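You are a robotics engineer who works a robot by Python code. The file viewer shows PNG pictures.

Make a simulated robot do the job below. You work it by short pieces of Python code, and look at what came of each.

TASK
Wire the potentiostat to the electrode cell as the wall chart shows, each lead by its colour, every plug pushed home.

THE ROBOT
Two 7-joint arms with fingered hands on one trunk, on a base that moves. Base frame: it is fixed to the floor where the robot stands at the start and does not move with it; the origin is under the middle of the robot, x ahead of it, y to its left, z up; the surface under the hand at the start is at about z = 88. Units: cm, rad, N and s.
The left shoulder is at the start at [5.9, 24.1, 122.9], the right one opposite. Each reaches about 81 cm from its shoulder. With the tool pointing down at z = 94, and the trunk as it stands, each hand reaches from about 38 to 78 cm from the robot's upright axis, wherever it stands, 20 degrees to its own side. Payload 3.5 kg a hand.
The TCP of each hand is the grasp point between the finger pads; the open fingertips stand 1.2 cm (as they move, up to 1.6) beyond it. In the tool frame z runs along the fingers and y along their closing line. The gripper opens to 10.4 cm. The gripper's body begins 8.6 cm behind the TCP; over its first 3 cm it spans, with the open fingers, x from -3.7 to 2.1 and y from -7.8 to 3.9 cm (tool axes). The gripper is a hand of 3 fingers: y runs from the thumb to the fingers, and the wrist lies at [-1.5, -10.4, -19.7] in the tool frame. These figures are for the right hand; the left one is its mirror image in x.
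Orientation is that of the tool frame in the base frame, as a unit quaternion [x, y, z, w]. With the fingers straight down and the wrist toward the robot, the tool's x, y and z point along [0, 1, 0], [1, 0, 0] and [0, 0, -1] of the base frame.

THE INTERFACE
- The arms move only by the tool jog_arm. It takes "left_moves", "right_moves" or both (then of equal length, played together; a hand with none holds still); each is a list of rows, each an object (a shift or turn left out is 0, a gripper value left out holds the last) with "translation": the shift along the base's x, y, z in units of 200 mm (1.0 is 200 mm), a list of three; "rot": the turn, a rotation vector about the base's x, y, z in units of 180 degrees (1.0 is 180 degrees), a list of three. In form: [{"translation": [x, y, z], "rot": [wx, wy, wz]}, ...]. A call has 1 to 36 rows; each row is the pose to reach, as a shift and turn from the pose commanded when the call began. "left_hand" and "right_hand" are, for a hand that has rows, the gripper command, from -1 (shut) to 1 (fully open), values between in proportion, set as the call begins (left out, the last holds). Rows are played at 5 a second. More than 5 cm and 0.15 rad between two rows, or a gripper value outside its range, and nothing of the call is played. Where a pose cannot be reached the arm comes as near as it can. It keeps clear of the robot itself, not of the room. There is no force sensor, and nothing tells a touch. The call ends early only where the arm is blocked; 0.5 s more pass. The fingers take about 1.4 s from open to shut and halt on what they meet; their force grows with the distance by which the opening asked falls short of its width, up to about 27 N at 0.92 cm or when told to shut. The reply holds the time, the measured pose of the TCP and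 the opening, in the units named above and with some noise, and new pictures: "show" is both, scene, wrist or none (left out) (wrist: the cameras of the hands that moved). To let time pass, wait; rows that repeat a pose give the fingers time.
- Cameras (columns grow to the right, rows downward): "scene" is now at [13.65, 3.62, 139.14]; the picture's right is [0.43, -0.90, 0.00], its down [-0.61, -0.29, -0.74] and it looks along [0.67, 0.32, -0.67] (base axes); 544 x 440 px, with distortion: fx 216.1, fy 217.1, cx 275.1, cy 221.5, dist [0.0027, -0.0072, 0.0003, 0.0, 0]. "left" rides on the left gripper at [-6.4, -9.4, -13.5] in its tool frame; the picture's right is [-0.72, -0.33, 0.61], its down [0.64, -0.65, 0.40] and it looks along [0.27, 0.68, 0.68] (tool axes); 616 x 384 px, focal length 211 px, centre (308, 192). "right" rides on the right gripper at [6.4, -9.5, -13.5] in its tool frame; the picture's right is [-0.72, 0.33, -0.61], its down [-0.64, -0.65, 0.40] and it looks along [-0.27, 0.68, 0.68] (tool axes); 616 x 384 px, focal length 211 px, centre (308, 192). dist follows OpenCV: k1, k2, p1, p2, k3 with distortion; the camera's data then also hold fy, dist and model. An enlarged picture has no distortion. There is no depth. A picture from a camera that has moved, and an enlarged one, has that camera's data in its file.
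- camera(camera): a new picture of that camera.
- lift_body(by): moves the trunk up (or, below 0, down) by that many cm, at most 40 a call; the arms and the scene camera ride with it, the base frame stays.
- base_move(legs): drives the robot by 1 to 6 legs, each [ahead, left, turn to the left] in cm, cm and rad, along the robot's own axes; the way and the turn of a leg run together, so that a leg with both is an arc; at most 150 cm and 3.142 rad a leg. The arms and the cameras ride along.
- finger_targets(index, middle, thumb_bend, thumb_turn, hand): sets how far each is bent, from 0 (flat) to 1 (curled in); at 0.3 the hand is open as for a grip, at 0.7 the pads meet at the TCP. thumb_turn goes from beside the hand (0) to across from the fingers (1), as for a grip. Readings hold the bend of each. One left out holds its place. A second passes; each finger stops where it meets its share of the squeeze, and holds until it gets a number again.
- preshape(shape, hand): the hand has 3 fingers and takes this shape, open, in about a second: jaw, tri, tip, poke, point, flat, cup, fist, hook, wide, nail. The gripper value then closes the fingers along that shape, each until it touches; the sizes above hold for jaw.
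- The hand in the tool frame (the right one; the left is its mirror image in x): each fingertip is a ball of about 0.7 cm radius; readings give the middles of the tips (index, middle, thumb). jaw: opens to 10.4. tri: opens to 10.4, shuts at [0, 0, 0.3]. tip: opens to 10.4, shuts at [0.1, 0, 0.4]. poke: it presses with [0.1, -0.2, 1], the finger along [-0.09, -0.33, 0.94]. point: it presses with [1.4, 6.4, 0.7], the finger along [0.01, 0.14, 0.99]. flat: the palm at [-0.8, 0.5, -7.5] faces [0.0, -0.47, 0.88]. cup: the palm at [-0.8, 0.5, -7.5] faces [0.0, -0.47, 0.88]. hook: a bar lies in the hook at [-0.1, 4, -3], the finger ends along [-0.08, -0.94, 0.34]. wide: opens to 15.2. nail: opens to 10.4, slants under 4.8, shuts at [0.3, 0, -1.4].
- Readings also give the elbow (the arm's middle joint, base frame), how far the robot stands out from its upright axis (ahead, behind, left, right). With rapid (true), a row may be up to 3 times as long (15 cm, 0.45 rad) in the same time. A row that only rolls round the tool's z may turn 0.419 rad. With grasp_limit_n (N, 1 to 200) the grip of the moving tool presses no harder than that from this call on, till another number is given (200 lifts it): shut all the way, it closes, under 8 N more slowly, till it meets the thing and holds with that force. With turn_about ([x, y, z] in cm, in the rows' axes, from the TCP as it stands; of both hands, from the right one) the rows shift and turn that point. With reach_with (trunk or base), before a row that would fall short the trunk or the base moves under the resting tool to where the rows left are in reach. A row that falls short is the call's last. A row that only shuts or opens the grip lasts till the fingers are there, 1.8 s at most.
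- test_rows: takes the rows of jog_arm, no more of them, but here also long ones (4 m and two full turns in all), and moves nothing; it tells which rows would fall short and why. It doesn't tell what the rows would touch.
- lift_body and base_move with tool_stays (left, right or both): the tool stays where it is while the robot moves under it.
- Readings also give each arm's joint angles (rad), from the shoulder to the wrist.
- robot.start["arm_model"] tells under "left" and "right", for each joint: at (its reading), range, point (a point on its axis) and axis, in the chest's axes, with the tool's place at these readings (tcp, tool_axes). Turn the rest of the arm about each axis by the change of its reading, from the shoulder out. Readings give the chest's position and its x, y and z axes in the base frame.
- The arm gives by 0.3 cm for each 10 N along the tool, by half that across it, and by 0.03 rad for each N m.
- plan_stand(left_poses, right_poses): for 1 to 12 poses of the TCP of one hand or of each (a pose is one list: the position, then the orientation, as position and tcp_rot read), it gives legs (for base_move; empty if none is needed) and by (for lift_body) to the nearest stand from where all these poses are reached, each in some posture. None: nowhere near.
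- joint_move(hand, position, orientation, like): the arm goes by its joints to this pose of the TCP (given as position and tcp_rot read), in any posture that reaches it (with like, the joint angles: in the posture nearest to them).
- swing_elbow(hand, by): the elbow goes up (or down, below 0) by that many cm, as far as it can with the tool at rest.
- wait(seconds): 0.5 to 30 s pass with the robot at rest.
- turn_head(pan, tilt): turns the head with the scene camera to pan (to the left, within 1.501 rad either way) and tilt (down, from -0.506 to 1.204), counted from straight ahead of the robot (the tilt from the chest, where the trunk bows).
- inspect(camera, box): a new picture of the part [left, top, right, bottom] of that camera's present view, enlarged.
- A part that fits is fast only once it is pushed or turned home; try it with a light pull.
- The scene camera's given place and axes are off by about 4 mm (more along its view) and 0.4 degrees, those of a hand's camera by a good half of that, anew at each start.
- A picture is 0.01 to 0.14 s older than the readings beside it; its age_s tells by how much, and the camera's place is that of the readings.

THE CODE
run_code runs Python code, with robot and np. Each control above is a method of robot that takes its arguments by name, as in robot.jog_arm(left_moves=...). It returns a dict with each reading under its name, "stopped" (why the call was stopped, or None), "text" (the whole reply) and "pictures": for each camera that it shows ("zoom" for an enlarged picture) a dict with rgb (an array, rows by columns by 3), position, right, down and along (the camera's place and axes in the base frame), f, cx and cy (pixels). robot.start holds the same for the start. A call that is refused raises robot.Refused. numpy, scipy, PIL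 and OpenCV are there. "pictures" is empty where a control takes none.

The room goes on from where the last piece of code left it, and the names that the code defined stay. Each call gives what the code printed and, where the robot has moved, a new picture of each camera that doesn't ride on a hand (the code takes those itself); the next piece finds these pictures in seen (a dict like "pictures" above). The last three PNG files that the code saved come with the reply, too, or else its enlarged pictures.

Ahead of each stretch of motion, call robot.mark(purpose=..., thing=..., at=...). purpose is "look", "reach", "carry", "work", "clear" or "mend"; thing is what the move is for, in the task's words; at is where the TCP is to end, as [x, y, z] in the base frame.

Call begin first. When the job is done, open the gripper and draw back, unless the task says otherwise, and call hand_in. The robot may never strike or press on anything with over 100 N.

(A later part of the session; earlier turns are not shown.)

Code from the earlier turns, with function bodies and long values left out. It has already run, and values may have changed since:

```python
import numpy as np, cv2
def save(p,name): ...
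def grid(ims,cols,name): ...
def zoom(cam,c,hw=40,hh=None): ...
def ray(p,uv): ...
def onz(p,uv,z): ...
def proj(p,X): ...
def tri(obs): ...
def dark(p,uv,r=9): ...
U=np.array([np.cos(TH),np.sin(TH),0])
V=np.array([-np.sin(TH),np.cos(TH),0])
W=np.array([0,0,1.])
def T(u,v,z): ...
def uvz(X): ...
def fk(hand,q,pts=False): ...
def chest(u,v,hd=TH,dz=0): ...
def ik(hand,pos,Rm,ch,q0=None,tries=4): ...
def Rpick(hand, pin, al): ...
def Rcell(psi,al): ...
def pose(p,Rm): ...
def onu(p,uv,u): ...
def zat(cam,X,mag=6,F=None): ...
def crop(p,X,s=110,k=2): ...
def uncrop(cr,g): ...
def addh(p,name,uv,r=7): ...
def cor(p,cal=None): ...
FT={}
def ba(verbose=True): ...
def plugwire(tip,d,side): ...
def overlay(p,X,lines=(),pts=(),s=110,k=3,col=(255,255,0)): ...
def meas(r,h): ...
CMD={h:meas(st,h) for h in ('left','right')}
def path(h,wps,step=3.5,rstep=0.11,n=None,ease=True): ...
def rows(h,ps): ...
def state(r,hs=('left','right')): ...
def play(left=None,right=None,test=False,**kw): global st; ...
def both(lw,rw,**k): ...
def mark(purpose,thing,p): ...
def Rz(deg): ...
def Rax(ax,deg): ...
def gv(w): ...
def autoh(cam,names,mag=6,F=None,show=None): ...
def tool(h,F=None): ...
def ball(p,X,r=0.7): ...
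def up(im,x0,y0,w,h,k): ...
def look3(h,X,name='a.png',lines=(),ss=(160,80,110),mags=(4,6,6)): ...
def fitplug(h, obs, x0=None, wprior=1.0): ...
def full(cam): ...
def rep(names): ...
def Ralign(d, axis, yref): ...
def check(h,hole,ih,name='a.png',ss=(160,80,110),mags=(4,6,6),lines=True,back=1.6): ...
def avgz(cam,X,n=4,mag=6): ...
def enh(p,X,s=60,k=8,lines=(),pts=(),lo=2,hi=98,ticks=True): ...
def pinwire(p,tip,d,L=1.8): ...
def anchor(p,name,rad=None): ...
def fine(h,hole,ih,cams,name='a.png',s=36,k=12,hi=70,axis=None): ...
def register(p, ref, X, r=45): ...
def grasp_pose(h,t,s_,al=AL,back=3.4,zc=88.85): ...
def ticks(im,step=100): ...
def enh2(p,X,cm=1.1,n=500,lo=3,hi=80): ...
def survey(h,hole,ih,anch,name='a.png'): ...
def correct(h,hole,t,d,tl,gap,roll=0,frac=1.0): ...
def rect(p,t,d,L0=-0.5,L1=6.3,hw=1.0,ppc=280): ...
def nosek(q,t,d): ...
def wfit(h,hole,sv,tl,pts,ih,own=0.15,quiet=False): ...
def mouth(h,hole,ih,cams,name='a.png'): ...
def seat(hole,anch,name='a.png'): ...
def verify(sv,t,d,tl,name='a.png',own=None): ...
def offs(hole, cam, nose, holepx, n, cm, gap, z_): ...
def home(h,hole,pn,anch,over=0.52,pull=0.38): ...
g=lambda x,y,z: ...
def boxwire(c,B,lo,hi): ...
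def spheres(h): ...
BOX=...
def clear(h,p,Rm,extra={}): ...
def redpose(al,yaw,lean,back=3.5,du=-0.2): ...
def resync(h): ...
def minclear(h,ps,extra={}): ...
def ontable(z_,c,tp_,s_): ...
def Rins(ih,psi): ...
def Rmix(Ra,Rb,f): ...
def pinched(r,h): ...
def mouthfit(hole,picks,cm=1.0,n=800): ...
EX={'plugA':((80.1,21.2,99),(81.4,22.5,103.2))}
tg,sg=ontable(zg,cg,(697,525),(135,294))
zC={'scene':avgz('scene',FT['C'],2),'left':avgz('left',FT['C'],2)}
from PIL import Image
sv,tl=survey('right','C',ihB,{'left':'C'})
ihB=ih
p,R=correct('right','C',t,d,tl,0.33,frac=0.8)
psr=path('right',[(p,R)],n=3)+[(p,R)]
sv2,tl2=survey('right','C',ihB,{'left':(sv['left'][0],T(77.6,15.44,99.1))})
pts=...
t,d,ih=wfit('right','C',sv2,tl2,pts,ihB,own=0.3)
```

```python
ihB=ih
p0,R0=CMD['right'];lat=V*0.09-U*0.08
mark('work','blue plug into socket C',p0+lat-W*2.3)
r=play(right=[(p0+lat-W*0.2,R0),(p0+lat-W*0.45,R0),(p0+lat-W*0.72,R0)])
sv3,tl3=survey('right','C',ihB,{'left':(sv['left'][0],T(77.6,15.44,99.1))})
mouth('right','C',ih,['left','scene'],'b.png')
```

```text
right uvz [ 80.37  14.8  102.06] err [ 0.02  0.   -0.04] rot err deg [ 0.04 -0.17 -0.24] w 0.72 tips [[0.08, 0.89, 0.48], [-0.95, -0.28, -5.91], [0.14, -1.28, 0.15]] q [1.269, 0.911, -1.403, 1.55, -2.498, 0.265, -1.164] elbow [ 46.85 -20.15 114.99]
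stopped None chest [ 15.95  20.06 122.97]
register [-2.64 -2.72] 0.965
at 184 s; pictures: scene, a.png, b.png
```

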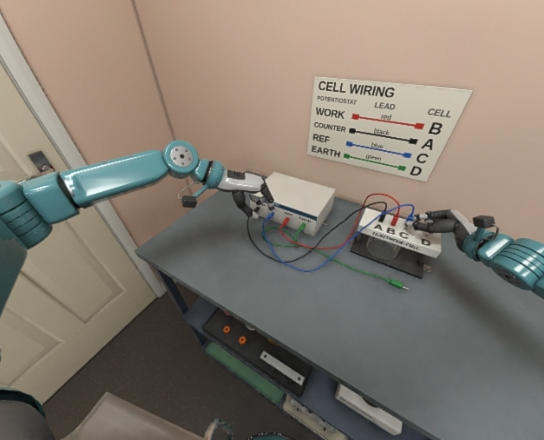

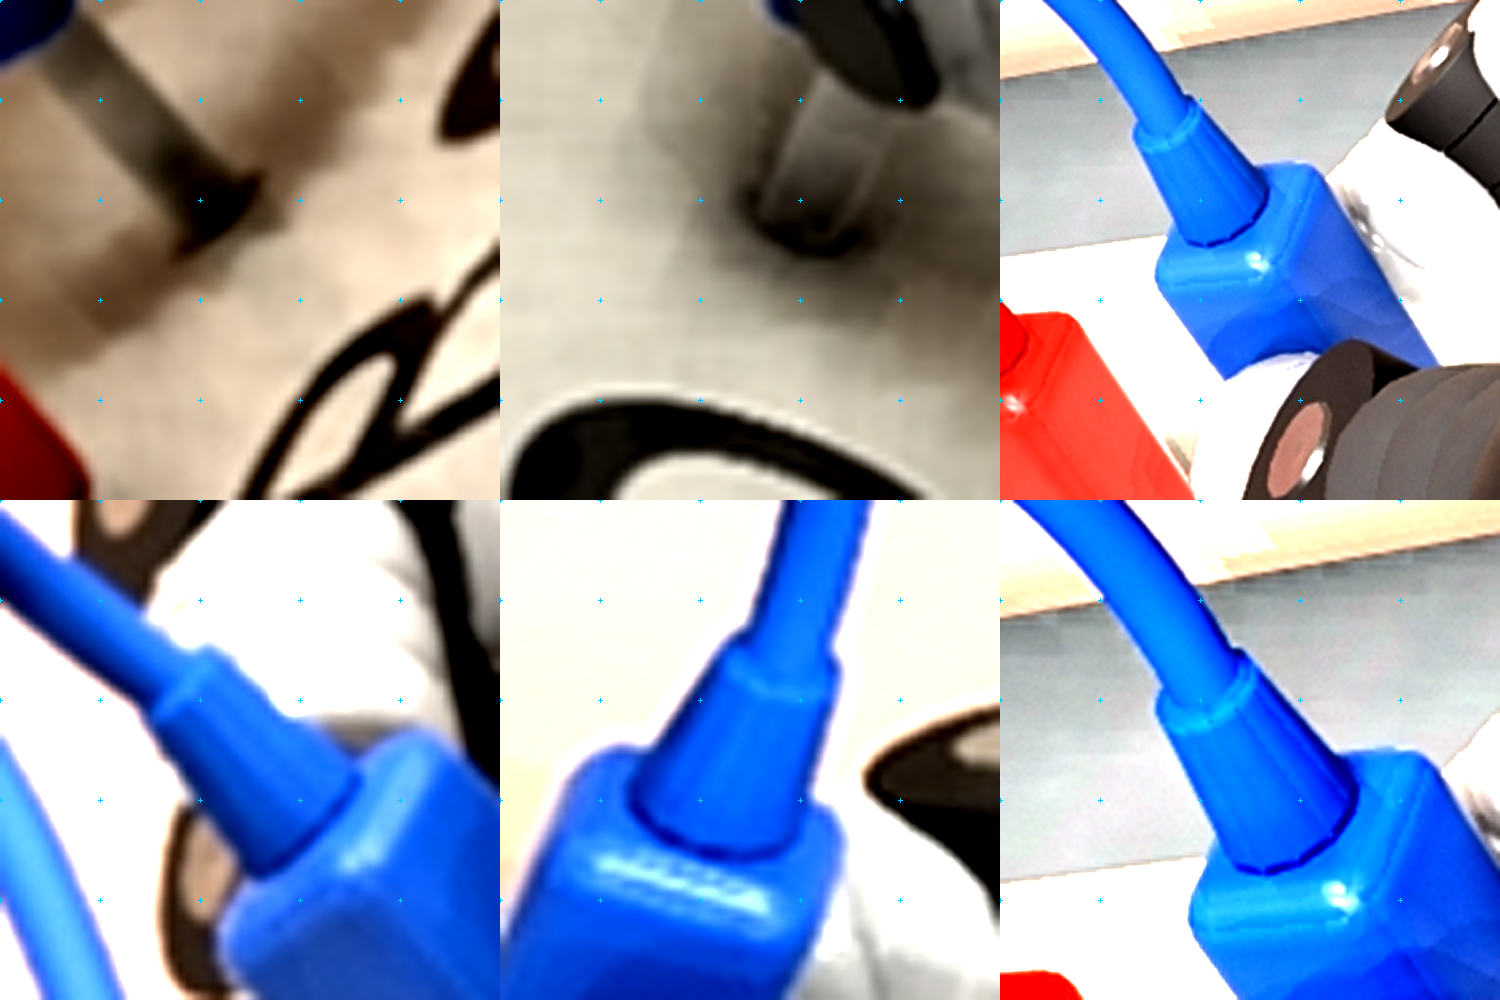

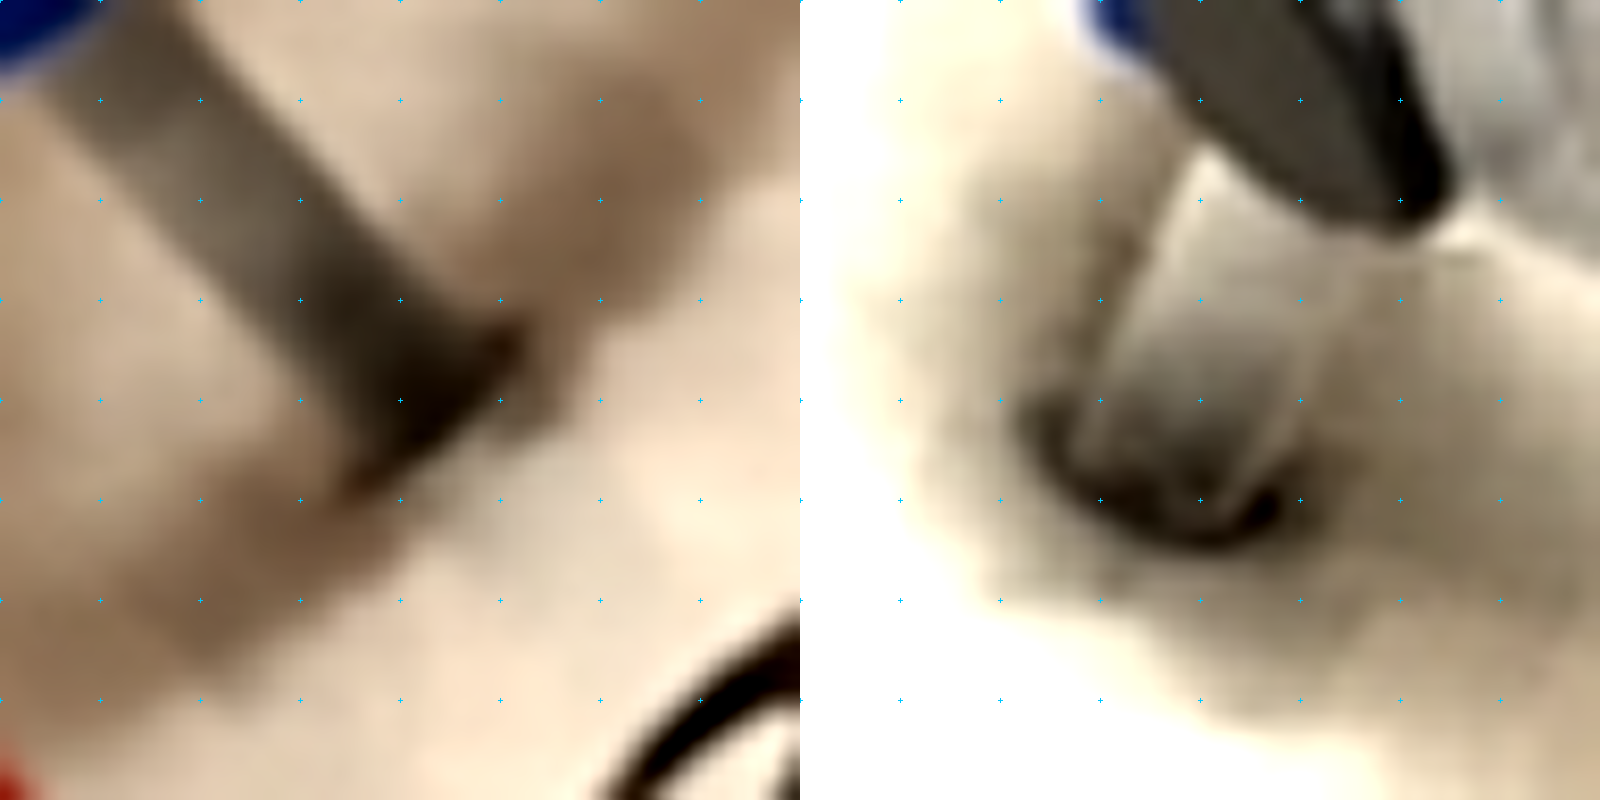

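```python
pts=[('left',1,'a',(190,185)),('left',1,'a',(90,75)),('left',2,'s',(178,680)),('left',2,'b',(300,825)),('scene',1,'a',(812,205)),('scene',1,'a',(845,125)),('scene',2,'s',(790,660)),('scene',2,'b',(715,810)),('right',2,'s',(1200,683)),('right',2,'b',(1283,812))]
t,d,ih=wfit('right','C',sv3,tl3,pts,ihB,own=0.3)
dep=(FT['C']-t)@W
if 0.12<dep<0.6 and d@W<-0.999:
    p0,R0=CMD['right']
    pnC=p0-W*(1.8-dep+0.08)
    mark('work','blue plug into socket C',pnC)
    anC={'scene':(zC['scene'],T(77.8,15.44,99.1)),'left':(sv['left'][0],T(77.6,15.44,99.1))}
    home('right','C',pnC,anC,over=1.05,pull=0.55)
```

```text
tip-hole [-0.03 -0.   -0.37] sd [0.04 0.02 0.03] dir [0.016, -0.037, -0.999] own shift [-0.02  0.03 -0.04] res [[0.0], [0.0], [-0.03, -0.01], [0.03, 0.0], [0.01], [-0.01], [-0.0, 0.02], [0.01, 0.04], [-0.0, -0.0], [0.02, 0.01]]
in hand (array([-2.63,  0.16,  2.07]), array([-0.9 ,  0.01,  0.43]))
right uvz [ 80.38  14.74 100.29] err [ 0.03 -0.05  0.75] rot err deg [ 0.65 -0.48 -0.26] w 0.69 tips [[0.22, 0.91, 0.42], [-0.95, -0.28, -5.91], [0.16, -1.2, 0.15]] q [1.196, 0.888, -1.353, 1.51, -2.555, 0.229, -1.155] elbow [ 46.54 -19.59 113.45]
stopped None chest [ 15.8   20.13 123.07]
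register [0.39 0.13] 0.86
register [-1.49 -5.77] 0.828
right uvz [ 80.49  14.81 100.83] err [ 0.14  0.02 -0.31] rot err deg [-0.34  0.02 -0.29] w 0.6 tips [[0.06, 0.91, 0.32], [-0.95, -0.28, -5.91], [-0.14, -1.21, 0.17]] q [1.229, 0.897, -1.379, 1.532, -2.52, 0.258, -1.168] elbow [ 46.96 -19.9  113.89]
stopped None chest [ 16.08  20.17 122.91]
register [-0.01 -0.17] 0.854
register [-4.42 -2.16] 0.849
at 187 s; pictures: scene, a.png, b.png
```

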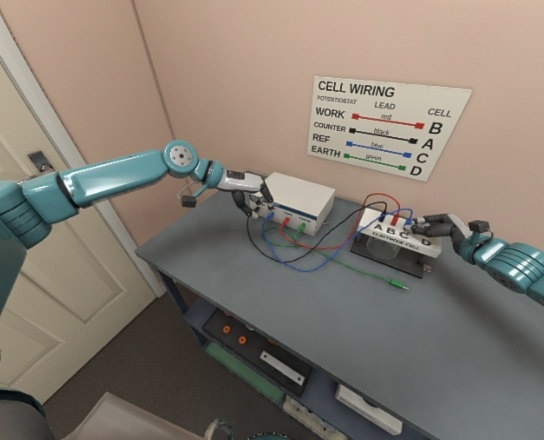

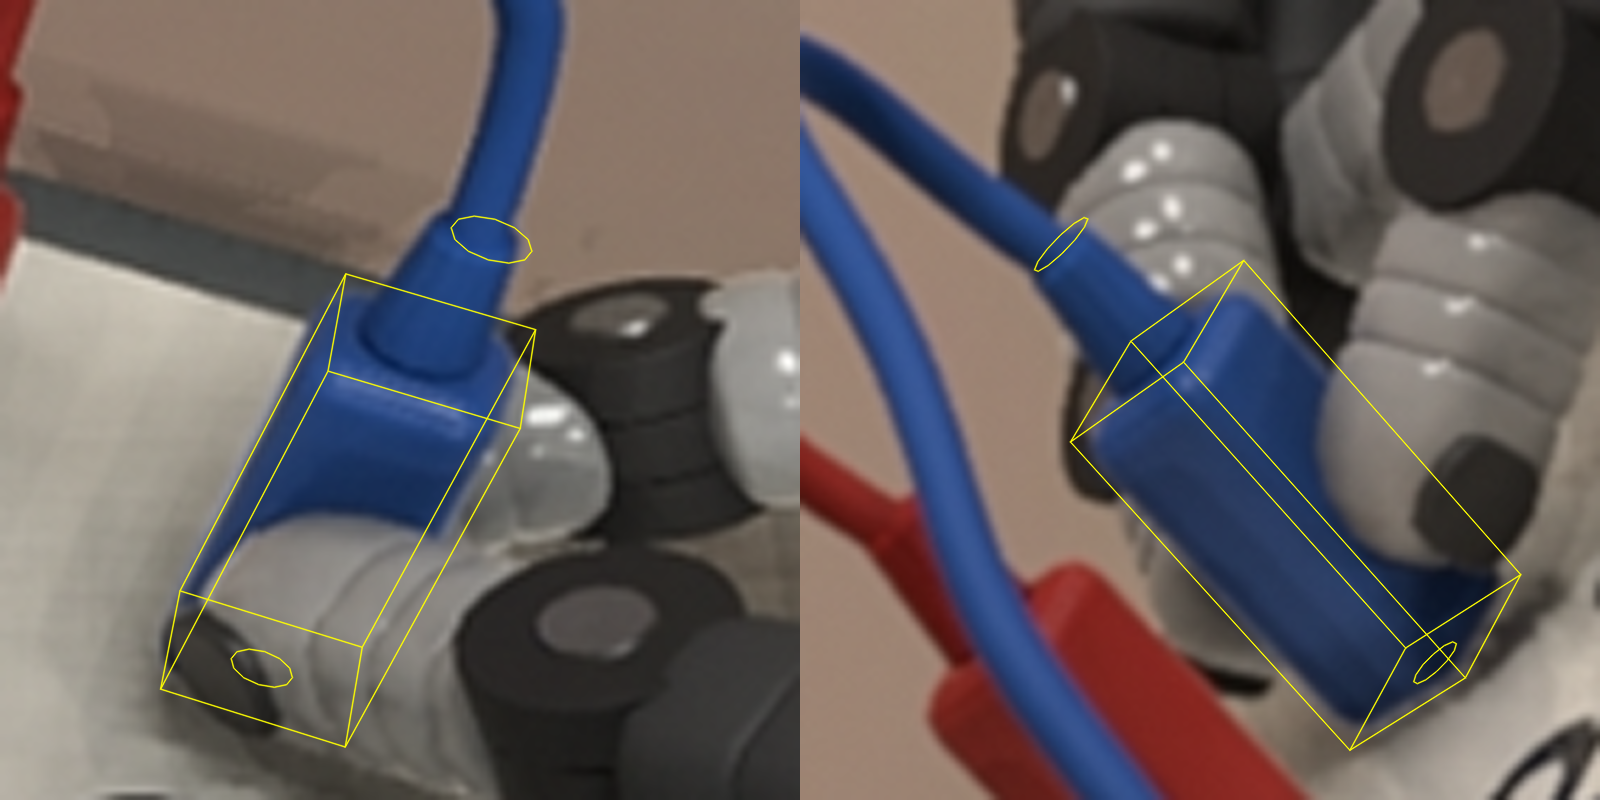

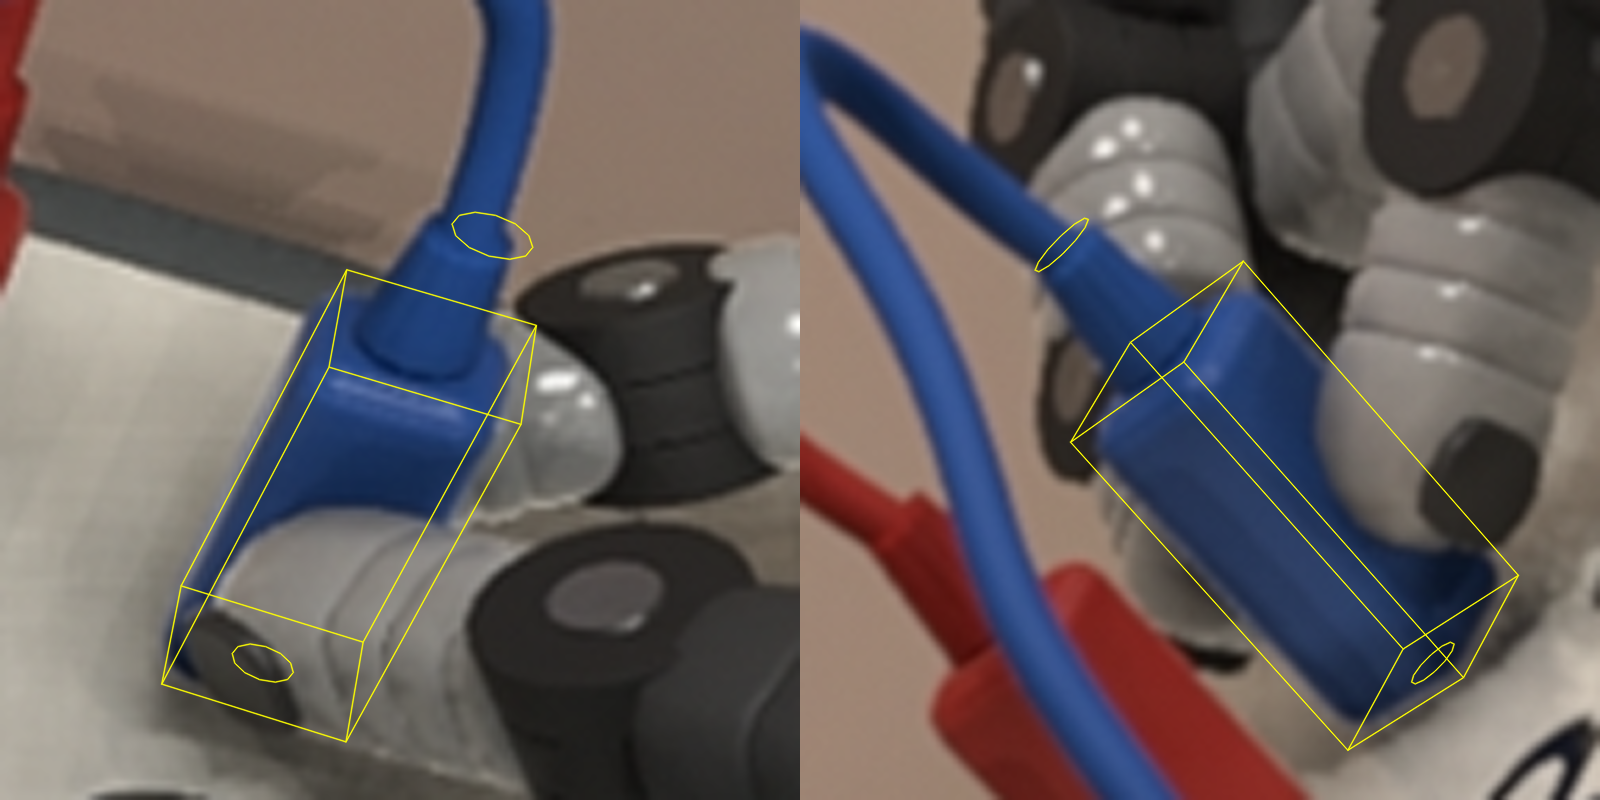

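```python
zg=avgz('scene',T(70.2,12.5,88.6),3,6)
cg=overlay(zg,T(70.2,12.5,88.6),plugwire(tg,(tg-sg)/np.linalg.norm(tg-sg),W),s=100,k=4)
z1=avgz('left',T(72,25,96),2,2);z2=avgz('scene',T(72,25,96),2,3)
print(z1['rgb'].shape,z2['rgb'].shape)
Image.fromarray(np.asarray(z1['rgb'],np.uint8)).resize((z1['rgb'].shape[1]*2,z1['rgb'].shape[0]*2),Image.LANCZOS).save('b.png')
Image.fromarray(np.asarray(z2['rgb'],np.uint8)).resize((z2['rgb'].shape[1]*2,z2['rgb'].shape[0]*2),Image.LANCZOS).save('c.png')
grid([cg[0]],1,'a.png')
print(BOX)
for al in (20,25,30):
    pg,Rg,gp=grasp_pose('right',tg.copy(),sg.copy(),al=np.radians(al),back=3.45)
    print(al,clear('right',pg,Rg,EX))
    print({k:uvz(pg+Rg@c).round(1).tolist() for k,(c,r_) in spheres('right').items()})
```

```text
(384, 616, 3) (442, 544, 3)
{'wall': ((102.7, -200, 0), (120, 200, 300)), 'pot': ((76.15, 38.9, 88), (94.3, 64.9, 97)), 'lid': ((76.1, np.float64(6.780941754023878), 96.9), (85.1, 26.8, 99.1)), 'cellbody': ((75.5, np.float64(6.4809417540238785), 88), (85.6, 27.2, 96.9)), 'table': ((41, -100, 0), (103, 85, 88))}
20 {'wall': (28.3, 'iPIP'), 'pot': (20.5, 'cam1'), 'lid': (1.7, 'mMCP'), 'cellbody': (1.1, 'iPIP'), 'table': (1.5, 'tIP'), 'plugA': (6.9, 'body0'), 'plugB': (6.0, 'body0')}
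{'iPIP': [73.4, 14.8, 91.8], 'iMCP': [73.3, 16.7, 96.2], 'mMCP': [73.3, 14.2, 97.2], 'mPIP': [72.4, 12.6, 92.4], 'tIP': [67.3, 13.6, 90.5], 'tMCP': [66.1, 14.5, 93.0], 'tB': [66.1, 15.5, 95.8], 'cam1': [60.2, 24.3, 100.3], 'cam2': [59.6, 24.8, 100.8], 'camc': [58.5, 25.6, 101.7], 'wrist': [59.9, 18.5, 108.3], 'body0': [73.2, 17.6, 98.3], 'body1': [73.2, 14.0, 99.6], 'body2': [63.5, 17.6, 98.3], 'body3': [63.5, 14.1, 99.6], 'ring0': [63.8, 13.8, 105.5], 'ring1': [65.3, 14.9, 106.6], 'ring2': [66.2, 16.8, 106.8], 'ring3': [66.2, 18.8, 106.1], 'ring4': [65.3, 20.2, 104.7], 'ring5': [63.8, 20.3, 103.1], 'ring6': [62.3, 19.3, 102.0], 'ring7': [61.4, 17.3, 101.8], 'ring8': [61.3, 15.3, 102.6], 'ring9': [62.3, 13.9, 104.0]}
25 {'wall': (28.3, 'iPIP'), 'pot': (19.7, 'cam1'), 'lid': (1.7, 'mMCP'), 'cellbody': (1.1, 'iPIP'), 'table': (1.5, 'tIP'), 'plugA': (6.6, 'body0'), 'plugB': (6.0, 'body0')}
{'iPIP': [73.4, 15.0, 91.7], 'iMCP': [73.3, 17.3, 95.9], 'mMCP': [73.3, 14.9, 97.0], 'mPIP': [72.5, 13.0, 92.4], 'tIP': [67.3, 13.7, 90.4], 'tMCP': [66.1, 14.9, 92.9], 'tB': [66.1, 16.1, 95.6], 'cam1': [60.2, 25.3, 99.3], 'cam2': [59.6, 25.8, 99.7], 'camc': [58.5, 26.6, 100.5], 'wrist': [59.9, 20.2, 107.7], 'body0': [73.2, 18.4, 97.8], 'body1': [73.2, 14.9, 99.5], 'body2': [63.5, 18.4, 97.8], 'body3': [63.5, 15.0, 99.5], 'ring0': [63.8, 15.2, 105.4], 'ring1': [65.3, 16.4, 106.4], 'ring2': [66.2, 18.4, 106.5], 'ring3': [66.2, 20.3, 105.5], 'ring4': [65.3, 21.5, 104.0], 'ring5': [63.8, 21.6, 102.5], 'ring6': [62.3, 20.4, 101.5], 'ring7': [61.4, 18.4, 101.4], 'ring8': [61.4, 16.5, 102.3], 'ring9': [62.3, 15.2, 103.8]}
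30 {'wall': (28.3, 'iPIP'), 'pot': (19.0, 'body0'), 'lid': (1.7, 'mMCP'), 'cellbody': (1.1, 'iPIP'), 'table': (1.4, 'tIP'), 'plugA': (6.4, 'body0'), 'plugB': (6.1, 'body0')}
{'iPIP': [73.4, 15.3, 91.5], 'iMCP': [73.3, 17.9, 95.5], 'mMCP': [73.3, 15.6, 96.8], 'mPIP': [72.5, 13.3, 92.4], 'tIP': [67.3, 13.9, 90.4], 'tMCP': [66.1, 15.2, 92.7], 'tB': [66.1, 16.7, 95.3], 'cam1': [60.2, 26.2, 98.2], 'cam2': [59.6, 26.7, 98.6], 'camc': [58.5, 27.6, 99.3], 'wrist': [59.9, 21.8, 107.0], 'body0': [73.2, 19.1, 97.3], 'body1': [73.2, 15.8, 99.2], 'body2': [63.5, 19.2, 97.3], 'body3': [63.5, 15.9, 99.2], 'ring0': [63.8, 16.7, 105.2], 'ring1': [65.3, 17.9, 106.0], 'ring2': [66.2, 19.9, 105.9], 'ring3': [66.2, 21.7, 104.8], 'ring4': [65.3, 22.8, 103.2], 'ring5': [63.8, 22.7, 101.7], 'ring6': [62.3, 21.4, 100.8], 'ring7': [61.4, 19.5, 100.9], 'ring8': [61.4, 17.6, 102.0], 'ring9': [62.3, 16.5, 103.6]}
at 187 s; pictures: b.png, c.png, a.png
```

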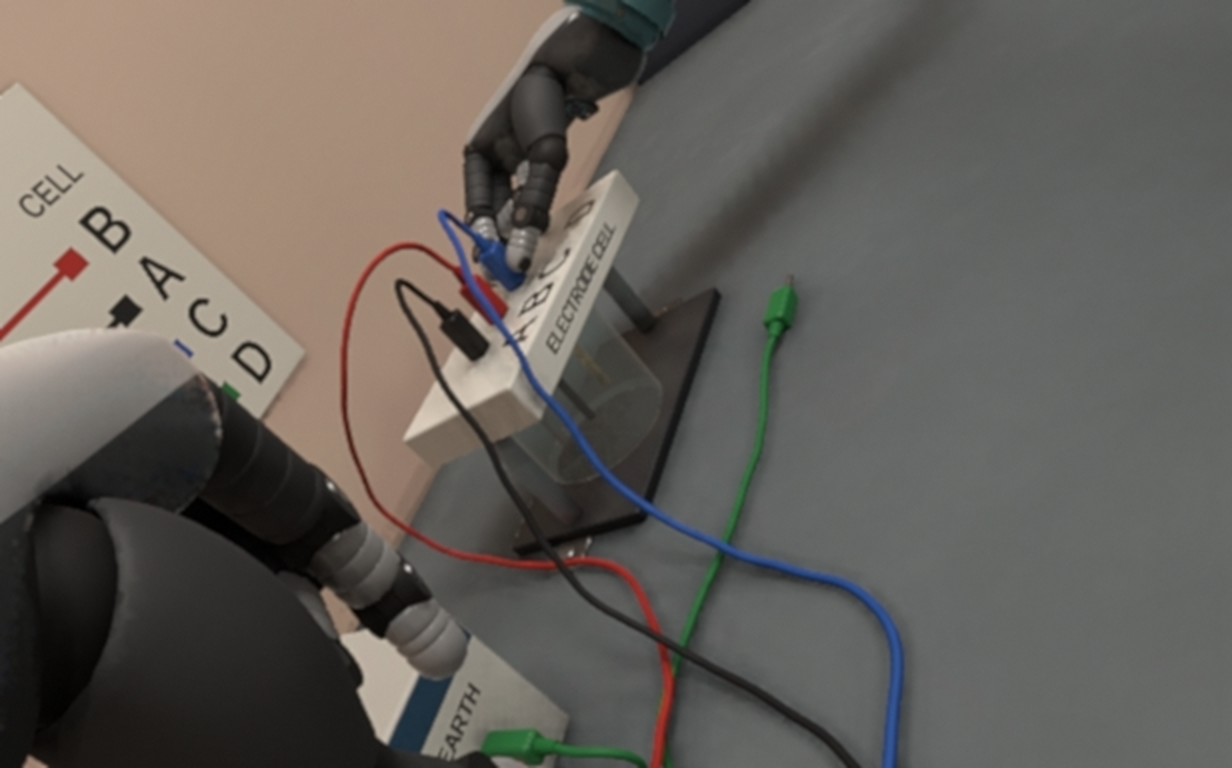

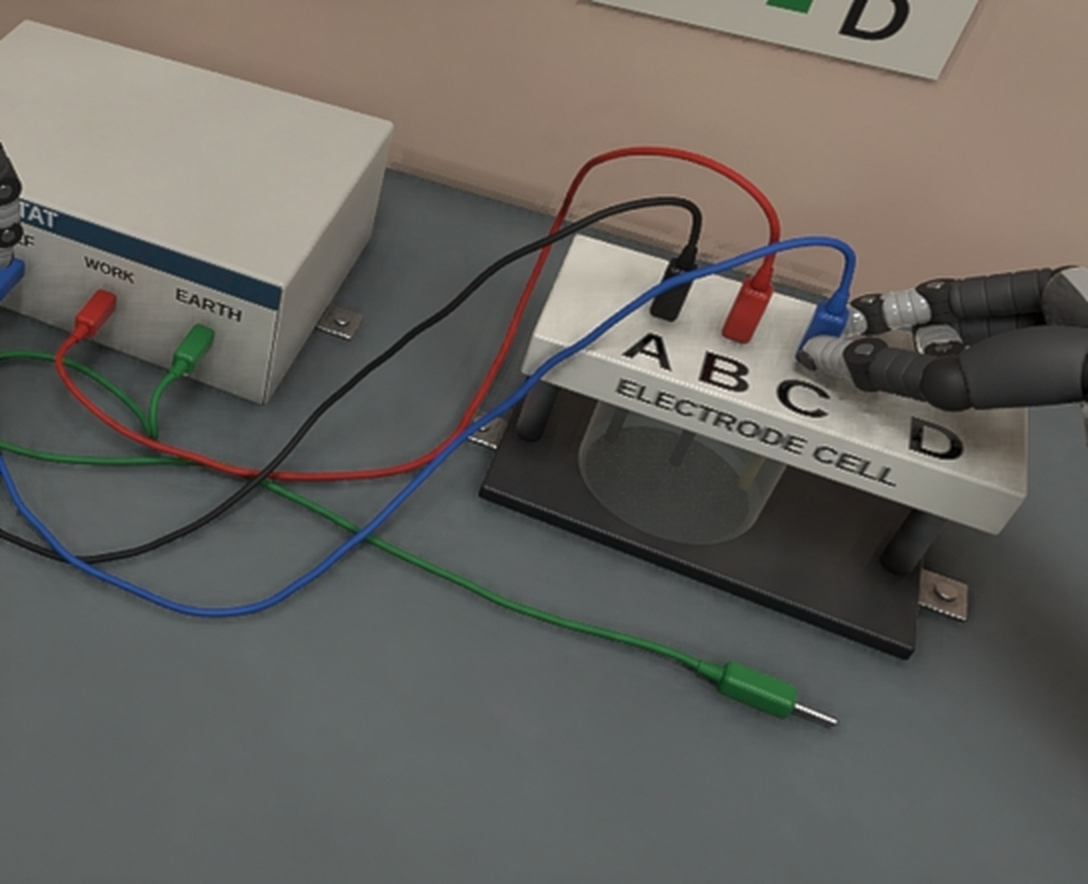

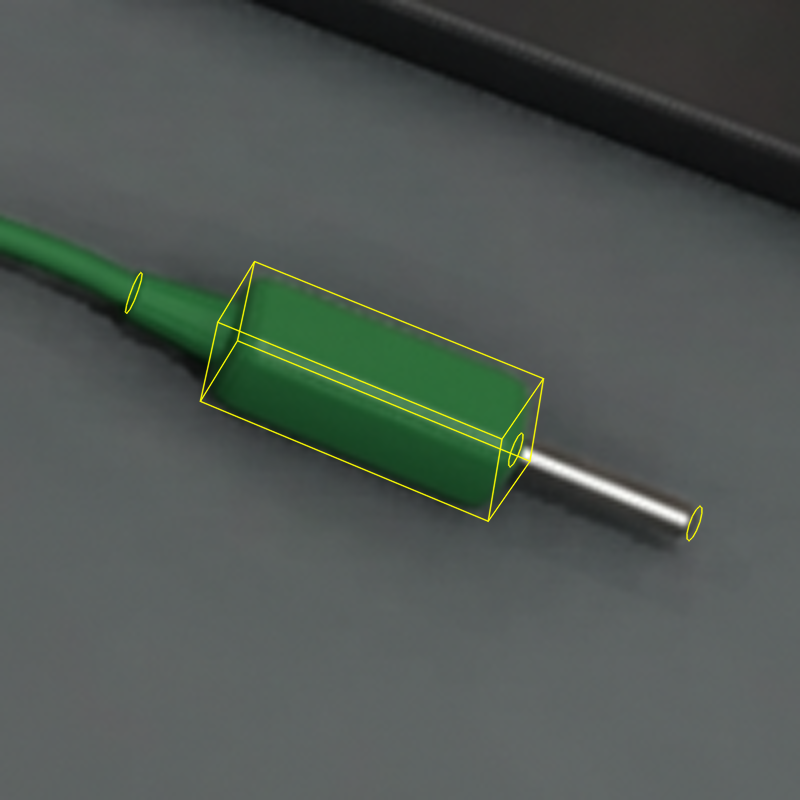

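```python
def ray_(q,px): 
    d=q['along']+q['right']*(px[0]-q['cx'])/q['f']+q['down']*(px[1]-q['cy'])/q['f'];return q['position'],d/np.linalg.norm(d)
q1,q2=cor(z1),cor(z2)
L=np.array([(478,243),(455,222),(443,212),(448,230),(470,280),(510,340),(540,390),(575,430),(605,475),(660,515),(730,550),(830,580),(880,610),(897,670)])/2
S=np.array([(850,270),(845,246),(810,240),(750,258),(670,285),(620,320),(560,355),(520,395),(450,445),(400,498),(350,545),(270,602),(220,611),(150,595)])/2
from scipy.interpolate import interp1d
Ld=interp1d(np.arange(len(L)),L,axis=0)(np.linspace(0,len(L)-1,400))
cord=[]
for s_ in S:
    o2,d2=ray_(q2,s_);best=None
    for l_ in Ld:
        o1,d1=ray_(q1,l_);ab=np.linalg.lstsq(np.c_[d1,-d2],o2-o1,rcond=None)[0];e=np.linalg.norm(o1+ab[0]*d1-o2-ab[1]*d2)
        if best is None or e<best[0]: best=(e,o2+ab[1]*d2)
    cord.append(best[1]);print(round(best[0],2),uvz(best[1]))
cordd=interp1d(np.arange(len(cord)),np.array(cord),axis=0)(np.linspace(0,len(cord)-1,100))
def cordclear(ps):
    return min((round(float(np.min(np.linalg.norm(cordd-(p+Rm@c),axis=1))-r_),1),k,i) for i,(p,Rm) in enumerate(ps) for k,(c,r_) in spheres('right').items())
EX['plugC']=((80.1,14.8,99),(81.4,16.1,103.2))
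pg,Rg,gp=grasp_pose('right',tg.copy()-V*0.1,sg.copy()-V*0.1,al=np.radians(28),back=3.45)
p0,R0=CMD['right'];sav=CMD['right'];pr=pnC+W*0.12;CMD['right']=(pr,R0)
w=[(pr-R0[:,2]*2.5,R0),(T(77.5,8.0,105),Rmix(R0,Rg,0.12)),(T(70.5,7.5,103.5),Rmix(R0,Rg,0.45)),(T(68.6,10.3,98),Rmix(R0,Rg,0.85)),(pg+W*3.5-U*0.3,Rg)]
psb=path('right',w);print(len(psb),minclear('right',psb,EX),cordclear(psb[2:]+[(pg,Rg)]))
for i,(p_,R_) in enumerate(psb): print(i,uvz(p_),clear('right',p_,R_,EX)['lid'],cordclear([(p_,R_)]))
CMD['right']=sav
play(right=psb+[(pg,Rg)],test=True)
```

```text
0.0 [ 82.59  15.44 103.05]
0.0 [ 80.6   16.35 105.4 ]
0.03 [ 79.5   17.79 105.91]
0.02 [ 77.68  19.75 105.41]
0.02 [ 77.51  22.2  103.03]
0.03 [ 76.82  23.58 100.91]
0.02 [75.8  25.43 98.72]
0.02 [75.25 26.48 96.07]
0.05 [73.61 28.71 92.94]
0.04 [71.36 30.04 90.49]
0.06 [68.57 31.39 88.99]
0.03 [64.05 33.66 88.12]
0.01 [62.36 35.53 88.13]
0.24 [60.84 38.57 89.11]
18 {'wall': (18.9, 'iPIP', 0), 'pot': (19.8, 'body0', 17), 'lid': (1.4, 'mPIP', 0), 'cellbody': (1.4, 'iPIP', 17), 'table': (4.9, 'tIP', 17), 'plugA': (6.6, 'body0', 17), 'plugB': (5.1, 'tIP', 0), 'plugC': (2.8, 'tIP', 0)} (5.0, 'body0', 15)
0 [ 80.16  13.37 101.43] (1.4, 'mPIP') (4.0, 'iPIP', 0)
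1 [ 79.41  11.3  102.74] (2.8, 'mPIP') (6.2, 'iPIP', 0)
2 [ 78.     8.65 104.68] (5.3, 'mPIP') (9.1, 'tIP', 0)
3 [ 76.89   7.61 104.97] (6.1, 'tIP') (10.2, 'iPIP', 0)
4 [ 75.42   7.21 104.8 ] (6.5, 'mPIP') (10.6, 'iPIP', 0)
5 [ 73.72   7.1  104.5 ] (6.5, 'mPIP') (10.8, 'iPIP', 0)
6 [ 72.09   7.2  104.12] (6.6, 'mPIP') (11.0, 'iPIP', 0)
7 [ 70.84   7.4  103.69] (6.8, 'mPIP') (11.1, 'iPIP', 0)
8 [ 70.14   7.66 103.22] (6.8, 'mPIP') (11.0, 'iPIP', 0)
9 [ 69.56   8.01 102.61] (6.6, 'iPIP') (10.8, 'iPIP', 0)
10 [ 69.09   8.45 101.85] (6.2, 'iPIP') (10.5, 'iPIP', 0)
11 [ 68.74   8.95 100.94] (5.6, 'iPIP') (10.3, 'iPIP', 0)
12 [68.54  9.49 99.86] (4.9, 'iPIP') (9.5, 'iMCP', 0)
13 [68.53 10.05 98.63] (4.1, 'iPIP') (8.4, 'iMCP', 0)
14 [68.76 10.69 97.15] (3.3, 'iPIP') (7.0, 'body0', 0)
15 [69.19 11.65 95.36] (2.8, 'iPIP') (5.6, 'body0', 0)
16 [69.63 12.5  93.81] (2.4, 'iPIP') (5.2, 'body0', 0)
17 [69.95 13.07 92.74] (2.0, 'iMCP') (5.0, 'body0', 0)
every row is in reach
right fingertips at the last pose, as now bent (base frame): [[62.4, 36.6, 88.8], [60.6, 38.1, 94.8], [60.5, 35.8, 89.0]]
at 187 s; pictures: scene
```

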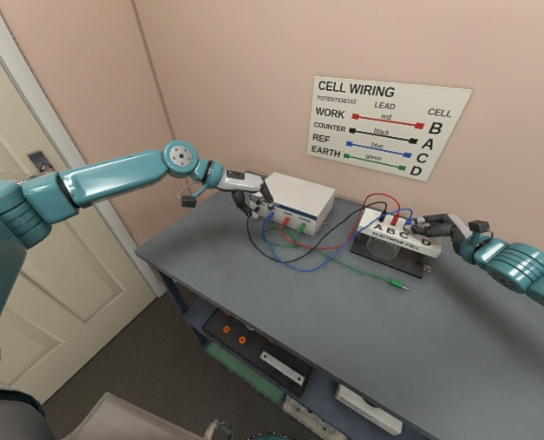

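```python
mark('clear','blue plug in socket C',pr-R0[:,2]*2.5)
r=play(right=[(pr,R0)])
r=play(right=[(pr,R0)],right_hand=gv(2.4))
if r['right_grip_width']>2.0:
    mark('reach','green plug for the cell',pg)
    r=play(right=path('right',w))
    o=look3('right',gp,'a.png',plugwire(tg,(tg-sg)/np.linalg.norm(tg-sg),W),ss=(160,160,110))
    z1=avgz('left',T(72,15,94),1,3)
    Image.fromarray(np.asarray(z1['rgb'],np.uint8)).resize((z1['rgb'].shape[1]*2,z1['rgb'].shape[0]*2),Image.LANCZOS).save('b.png')
```

```text
right uvz [ 80.5   14.82 100.83] err [0.15 0.03 0.12] rot err deg [ 0.14 -0.13 -0.13] w 0.59 tips [[0.06, 0.91, 0.32], [-0.95, -0.28, -5.91], [-0.14, -1.21, 0.17]] q [1.223, 0.894, -1.375, 1.525, -2.524, 0.246, -1.168] elbow [ 46.72 -19.91 114.03]
stopped None chest [ 16.    20.06 122.98]
right uvz [ 80.29  14.96 100.61] err [-0.06  0.17 -0.1 ] rot err deg [-0.15 -0.14 -0.31] w 2.55 tips [[0.04, 2.07, 0.42], [-0.81, -0.49, -4.95], [-0.01, -2.04, 0.24]] q [1.22, 0.894, -1.372, 1.525, -2.527, 0.251, -1.166] elbow [ 46.75 -19.71 114.04]
stopped None chest [ 15.99  20.09 122.97]
right uvz [70.06 13.12 92.57] err [ 0.11  0.04 -0.17] rot err deg [-0.22  0.25  0.1 ] w 2.49 tips [[0.04, 2.07, 0.42], [-0.84, -0.41, -4.72], [-0.01, -2.04, 0.24]] q [1.672, 0.347, -1.962, 1.559, -2.269, 1.573, -1.721] elbow [ 53.57  -3.88 121.36]
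stopped None chest [ 15.99  20.11 122.97]
at 193 s; pictures: scene, a.png, b.png
```

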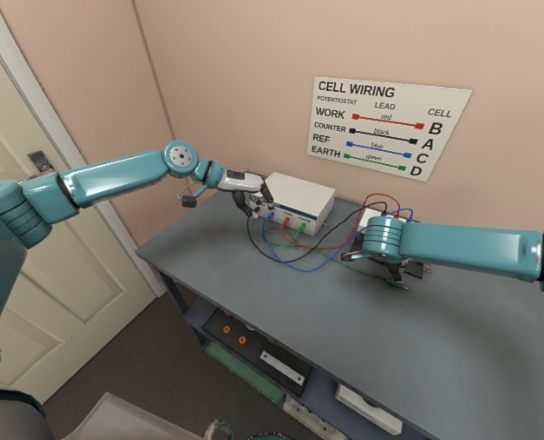

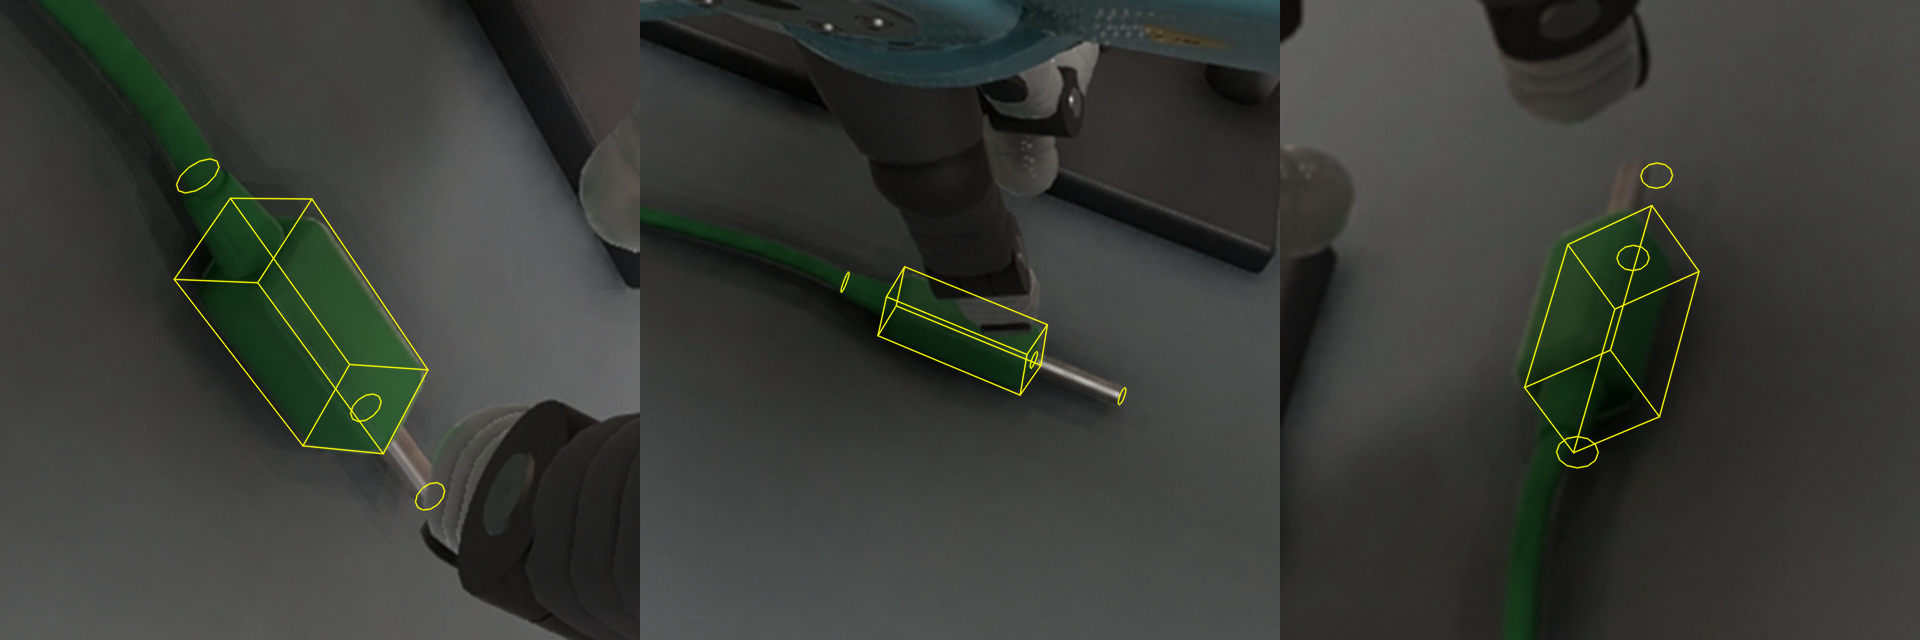

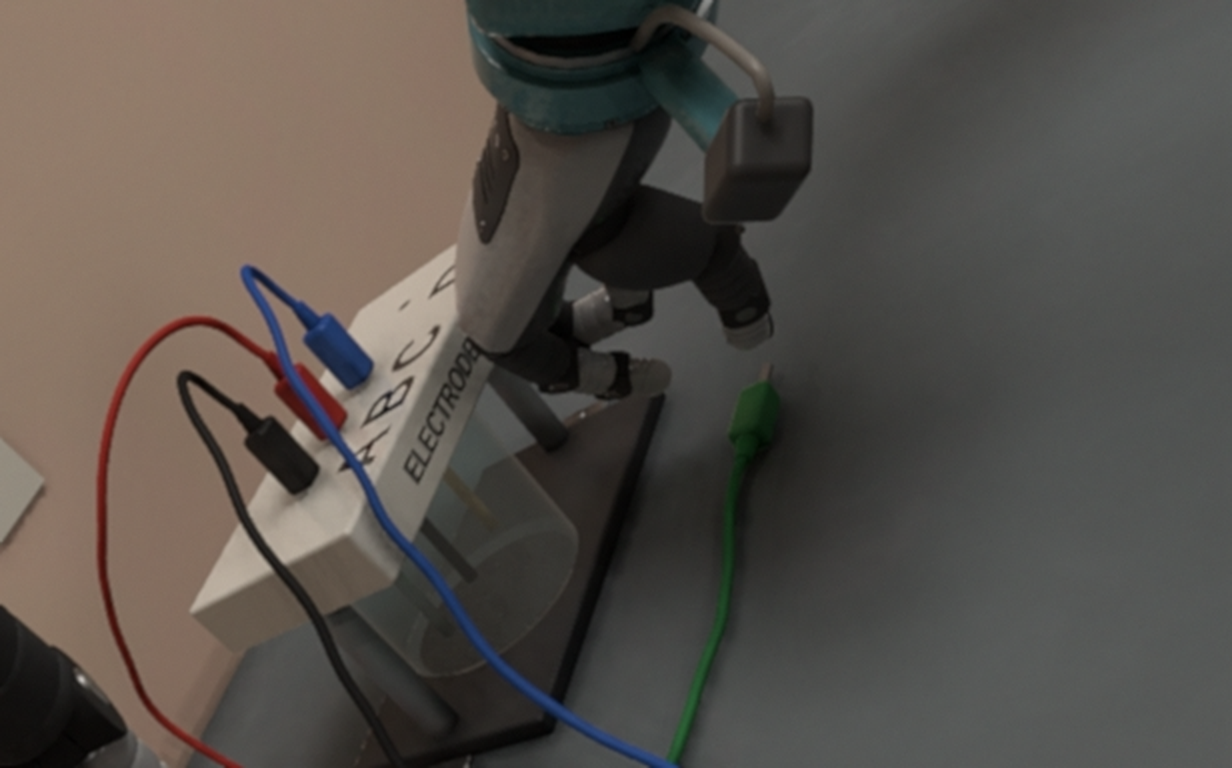

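```python
pg,Rg,gp=grasp_pose('right',tg.copy()+U*0.05,sg.copy()+U*0.05,al=np.radians(28),back=3.45)
mark('reach','green plug for the cell',pg)
r=play(right=[(pg+W*1.8-U*0.1,Rg),(pg+W*0.6,Rg),(pg,Rg)])
r=play(right=[(pg,Rg)],right_hand=-1)
print(pinched(r,'right'))
o=look3('right',gp,'a.png',plugwire(tg,(tg-sg)/np.linalg.norm(tg-sg),W),ss=(180,160,110))
ihG=(np.array([-3.0,0.1,2.0]),np.array([-0.905,0,0.425]))
Ri=Rins(ihG,80);pD=FT['D']+W*1.2-Ri@ihG[0]
wc=[(pg+W*4-U*0.4,Rg),(T(69,11.5,99.5),Rmix(Rg,Ri,0.2)),(T(71,9.5,105),Rmix(Rg,Ri,0.58)),(T(76.5,9.2,106.3),Rmix(Rg,Ri,0.9)),(pD+W*1.2-U*0.6,Ri),(pD,Ri)]
psc=path('right',wc);print(len(psc),minclear('right',psc,EX),cordclear(psc))
for p_,R_ in psc: print(uvz(p_+R_@ihG[0]),end='; ')
play(right=psc,test=True)
```

```text
right uvz [70.28 13.27 89.17] err [-0.03  0.1  -0.07] rot err deg [-0.01  0.11  0.06] w 2.5 tips [[0.02, 1.94, 0.33], [-0.84, -0.41, -4.72], [-0.01, -2.04, 0.24]] q [1.609, 0.316, -1.991, 1.487, -2.313, 1.52, -1.7] elbow [ 53.44  -3.32 119.42]
stopped None chest [ 15.99  20.09 122.97]
right uvz [70.31 13.28 89.32] err [0.01 0.11 0.08] rot err deg [0.22 0.15 0.4 ] w 1.05 tips [[-0.02, 1.21, 0.45], [-0.95, -0.42, -4.75], [-0.02, -1.36, 0.27]] q [1.609, 0.318, -1.991, 1.491, -2.313, 1.52, -1.7] elbow [ 53.44  -3.32 119.42]
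stopped None chest [ 15.97  20.09 122.97]
True
19 {'wall': (18.5, 'iPIP', 18), 'pot': (19.4, 'body0', 0), 'lid': (1.8, 'iMCP', 0), 'cellbody': (1.3, 'iMCP', 0), 'table': (3.2, 'tIP', 0), 'plugA': (6.4, 'body0', 0), 'plugB': (6.0, 'iMCP', 0), 'plugC': (5.5, 'tIP', 18)} (4.7, 'body0', 2)
[70.2   9.62 90.62]; [69.98  9.59 92.85]; [69.69  9.28 94.82]; [69.3   8.68 96.58]; [69.03  8.23 97.89]; [68.99  8.07 98.87]; [69.15  7.9  99.76]; [ 69.48   7.75 100.52]; [ 69.93   7.64 101.16]; [ 70.48   7.61 101.63]; [ 71.08   7.67 101.92]; [ 71.85   7.85 102.15]; [ 72.85   8.12 102.37]; [ 74.07   8.46 102.55]; [ 75.48   8.84 102.67]; [ 76.99   9.23 102.67]; [ 78.84   9.84 102.19]; [ 80.13  10.23 101.5 ]; [ 80.72  10.23 100.31]; every row is in reach
right fingertips at the last pose, as now bent (base frame): [[73.4, 37.4, 103.6], [72.7, 32.1, 105.0], [70.9, 36.8, 103.7]]
at 195 s; pictures: scene, a.png
```

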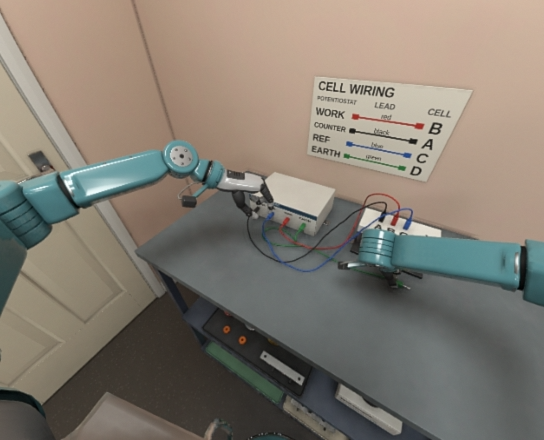

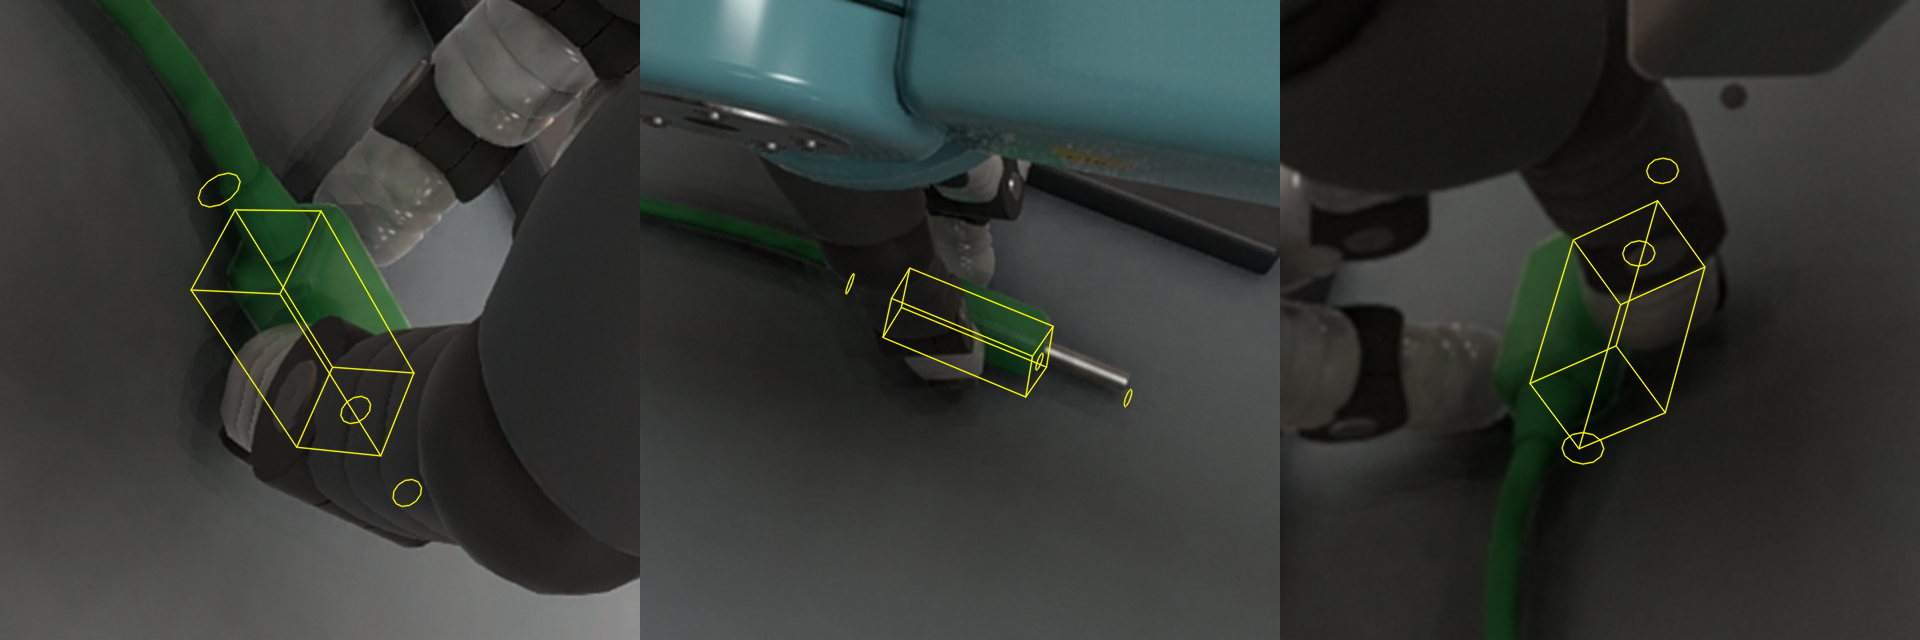

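```python
mark('carry','green plug to socket D',pD)
r=play(right=psc)
sv,tl=survey('right','D',ihG,{'left':'D','scene':'D'})
z1=avgz('left',T(72,25,96),1,2);z2=avgz('scene',T(72,25,96),1,3)
grid([cv2.resize(np.asarray(z1['rgb'],np.uint8),(1000,624),interpolation=cv2.INTER_CUBIC)[:,100:900][:624],cv2.resize(np.asarray(z2['rgb'],np.uint8),(800,650),interpolation=cv2.INTER_CUBIC)[:624]],2,'b.png')
```

```text
right uvz [ 80.48   9.67 103.84] err [-0.05 -0.05 -0.04] rot err deg [-0.3  -0.12 -0.16] w 0.97 tips [[0.25, 1.03, 0.36], [-0.83, -0.18, -5.88], [0.08, -1.28, 0.21]] q [1.414, 1.035, -1.585, 1.543, -2.131, 0.113, -1.407] elbow [ 45.36 -22.91 118.04]
stopped None chest [ 16.    20.09 122.97]
anchor D [-5.56 -1.92]
anchor D [-0.11  0.06]
at 199 s; pictures: scene, a.png, b.png
```

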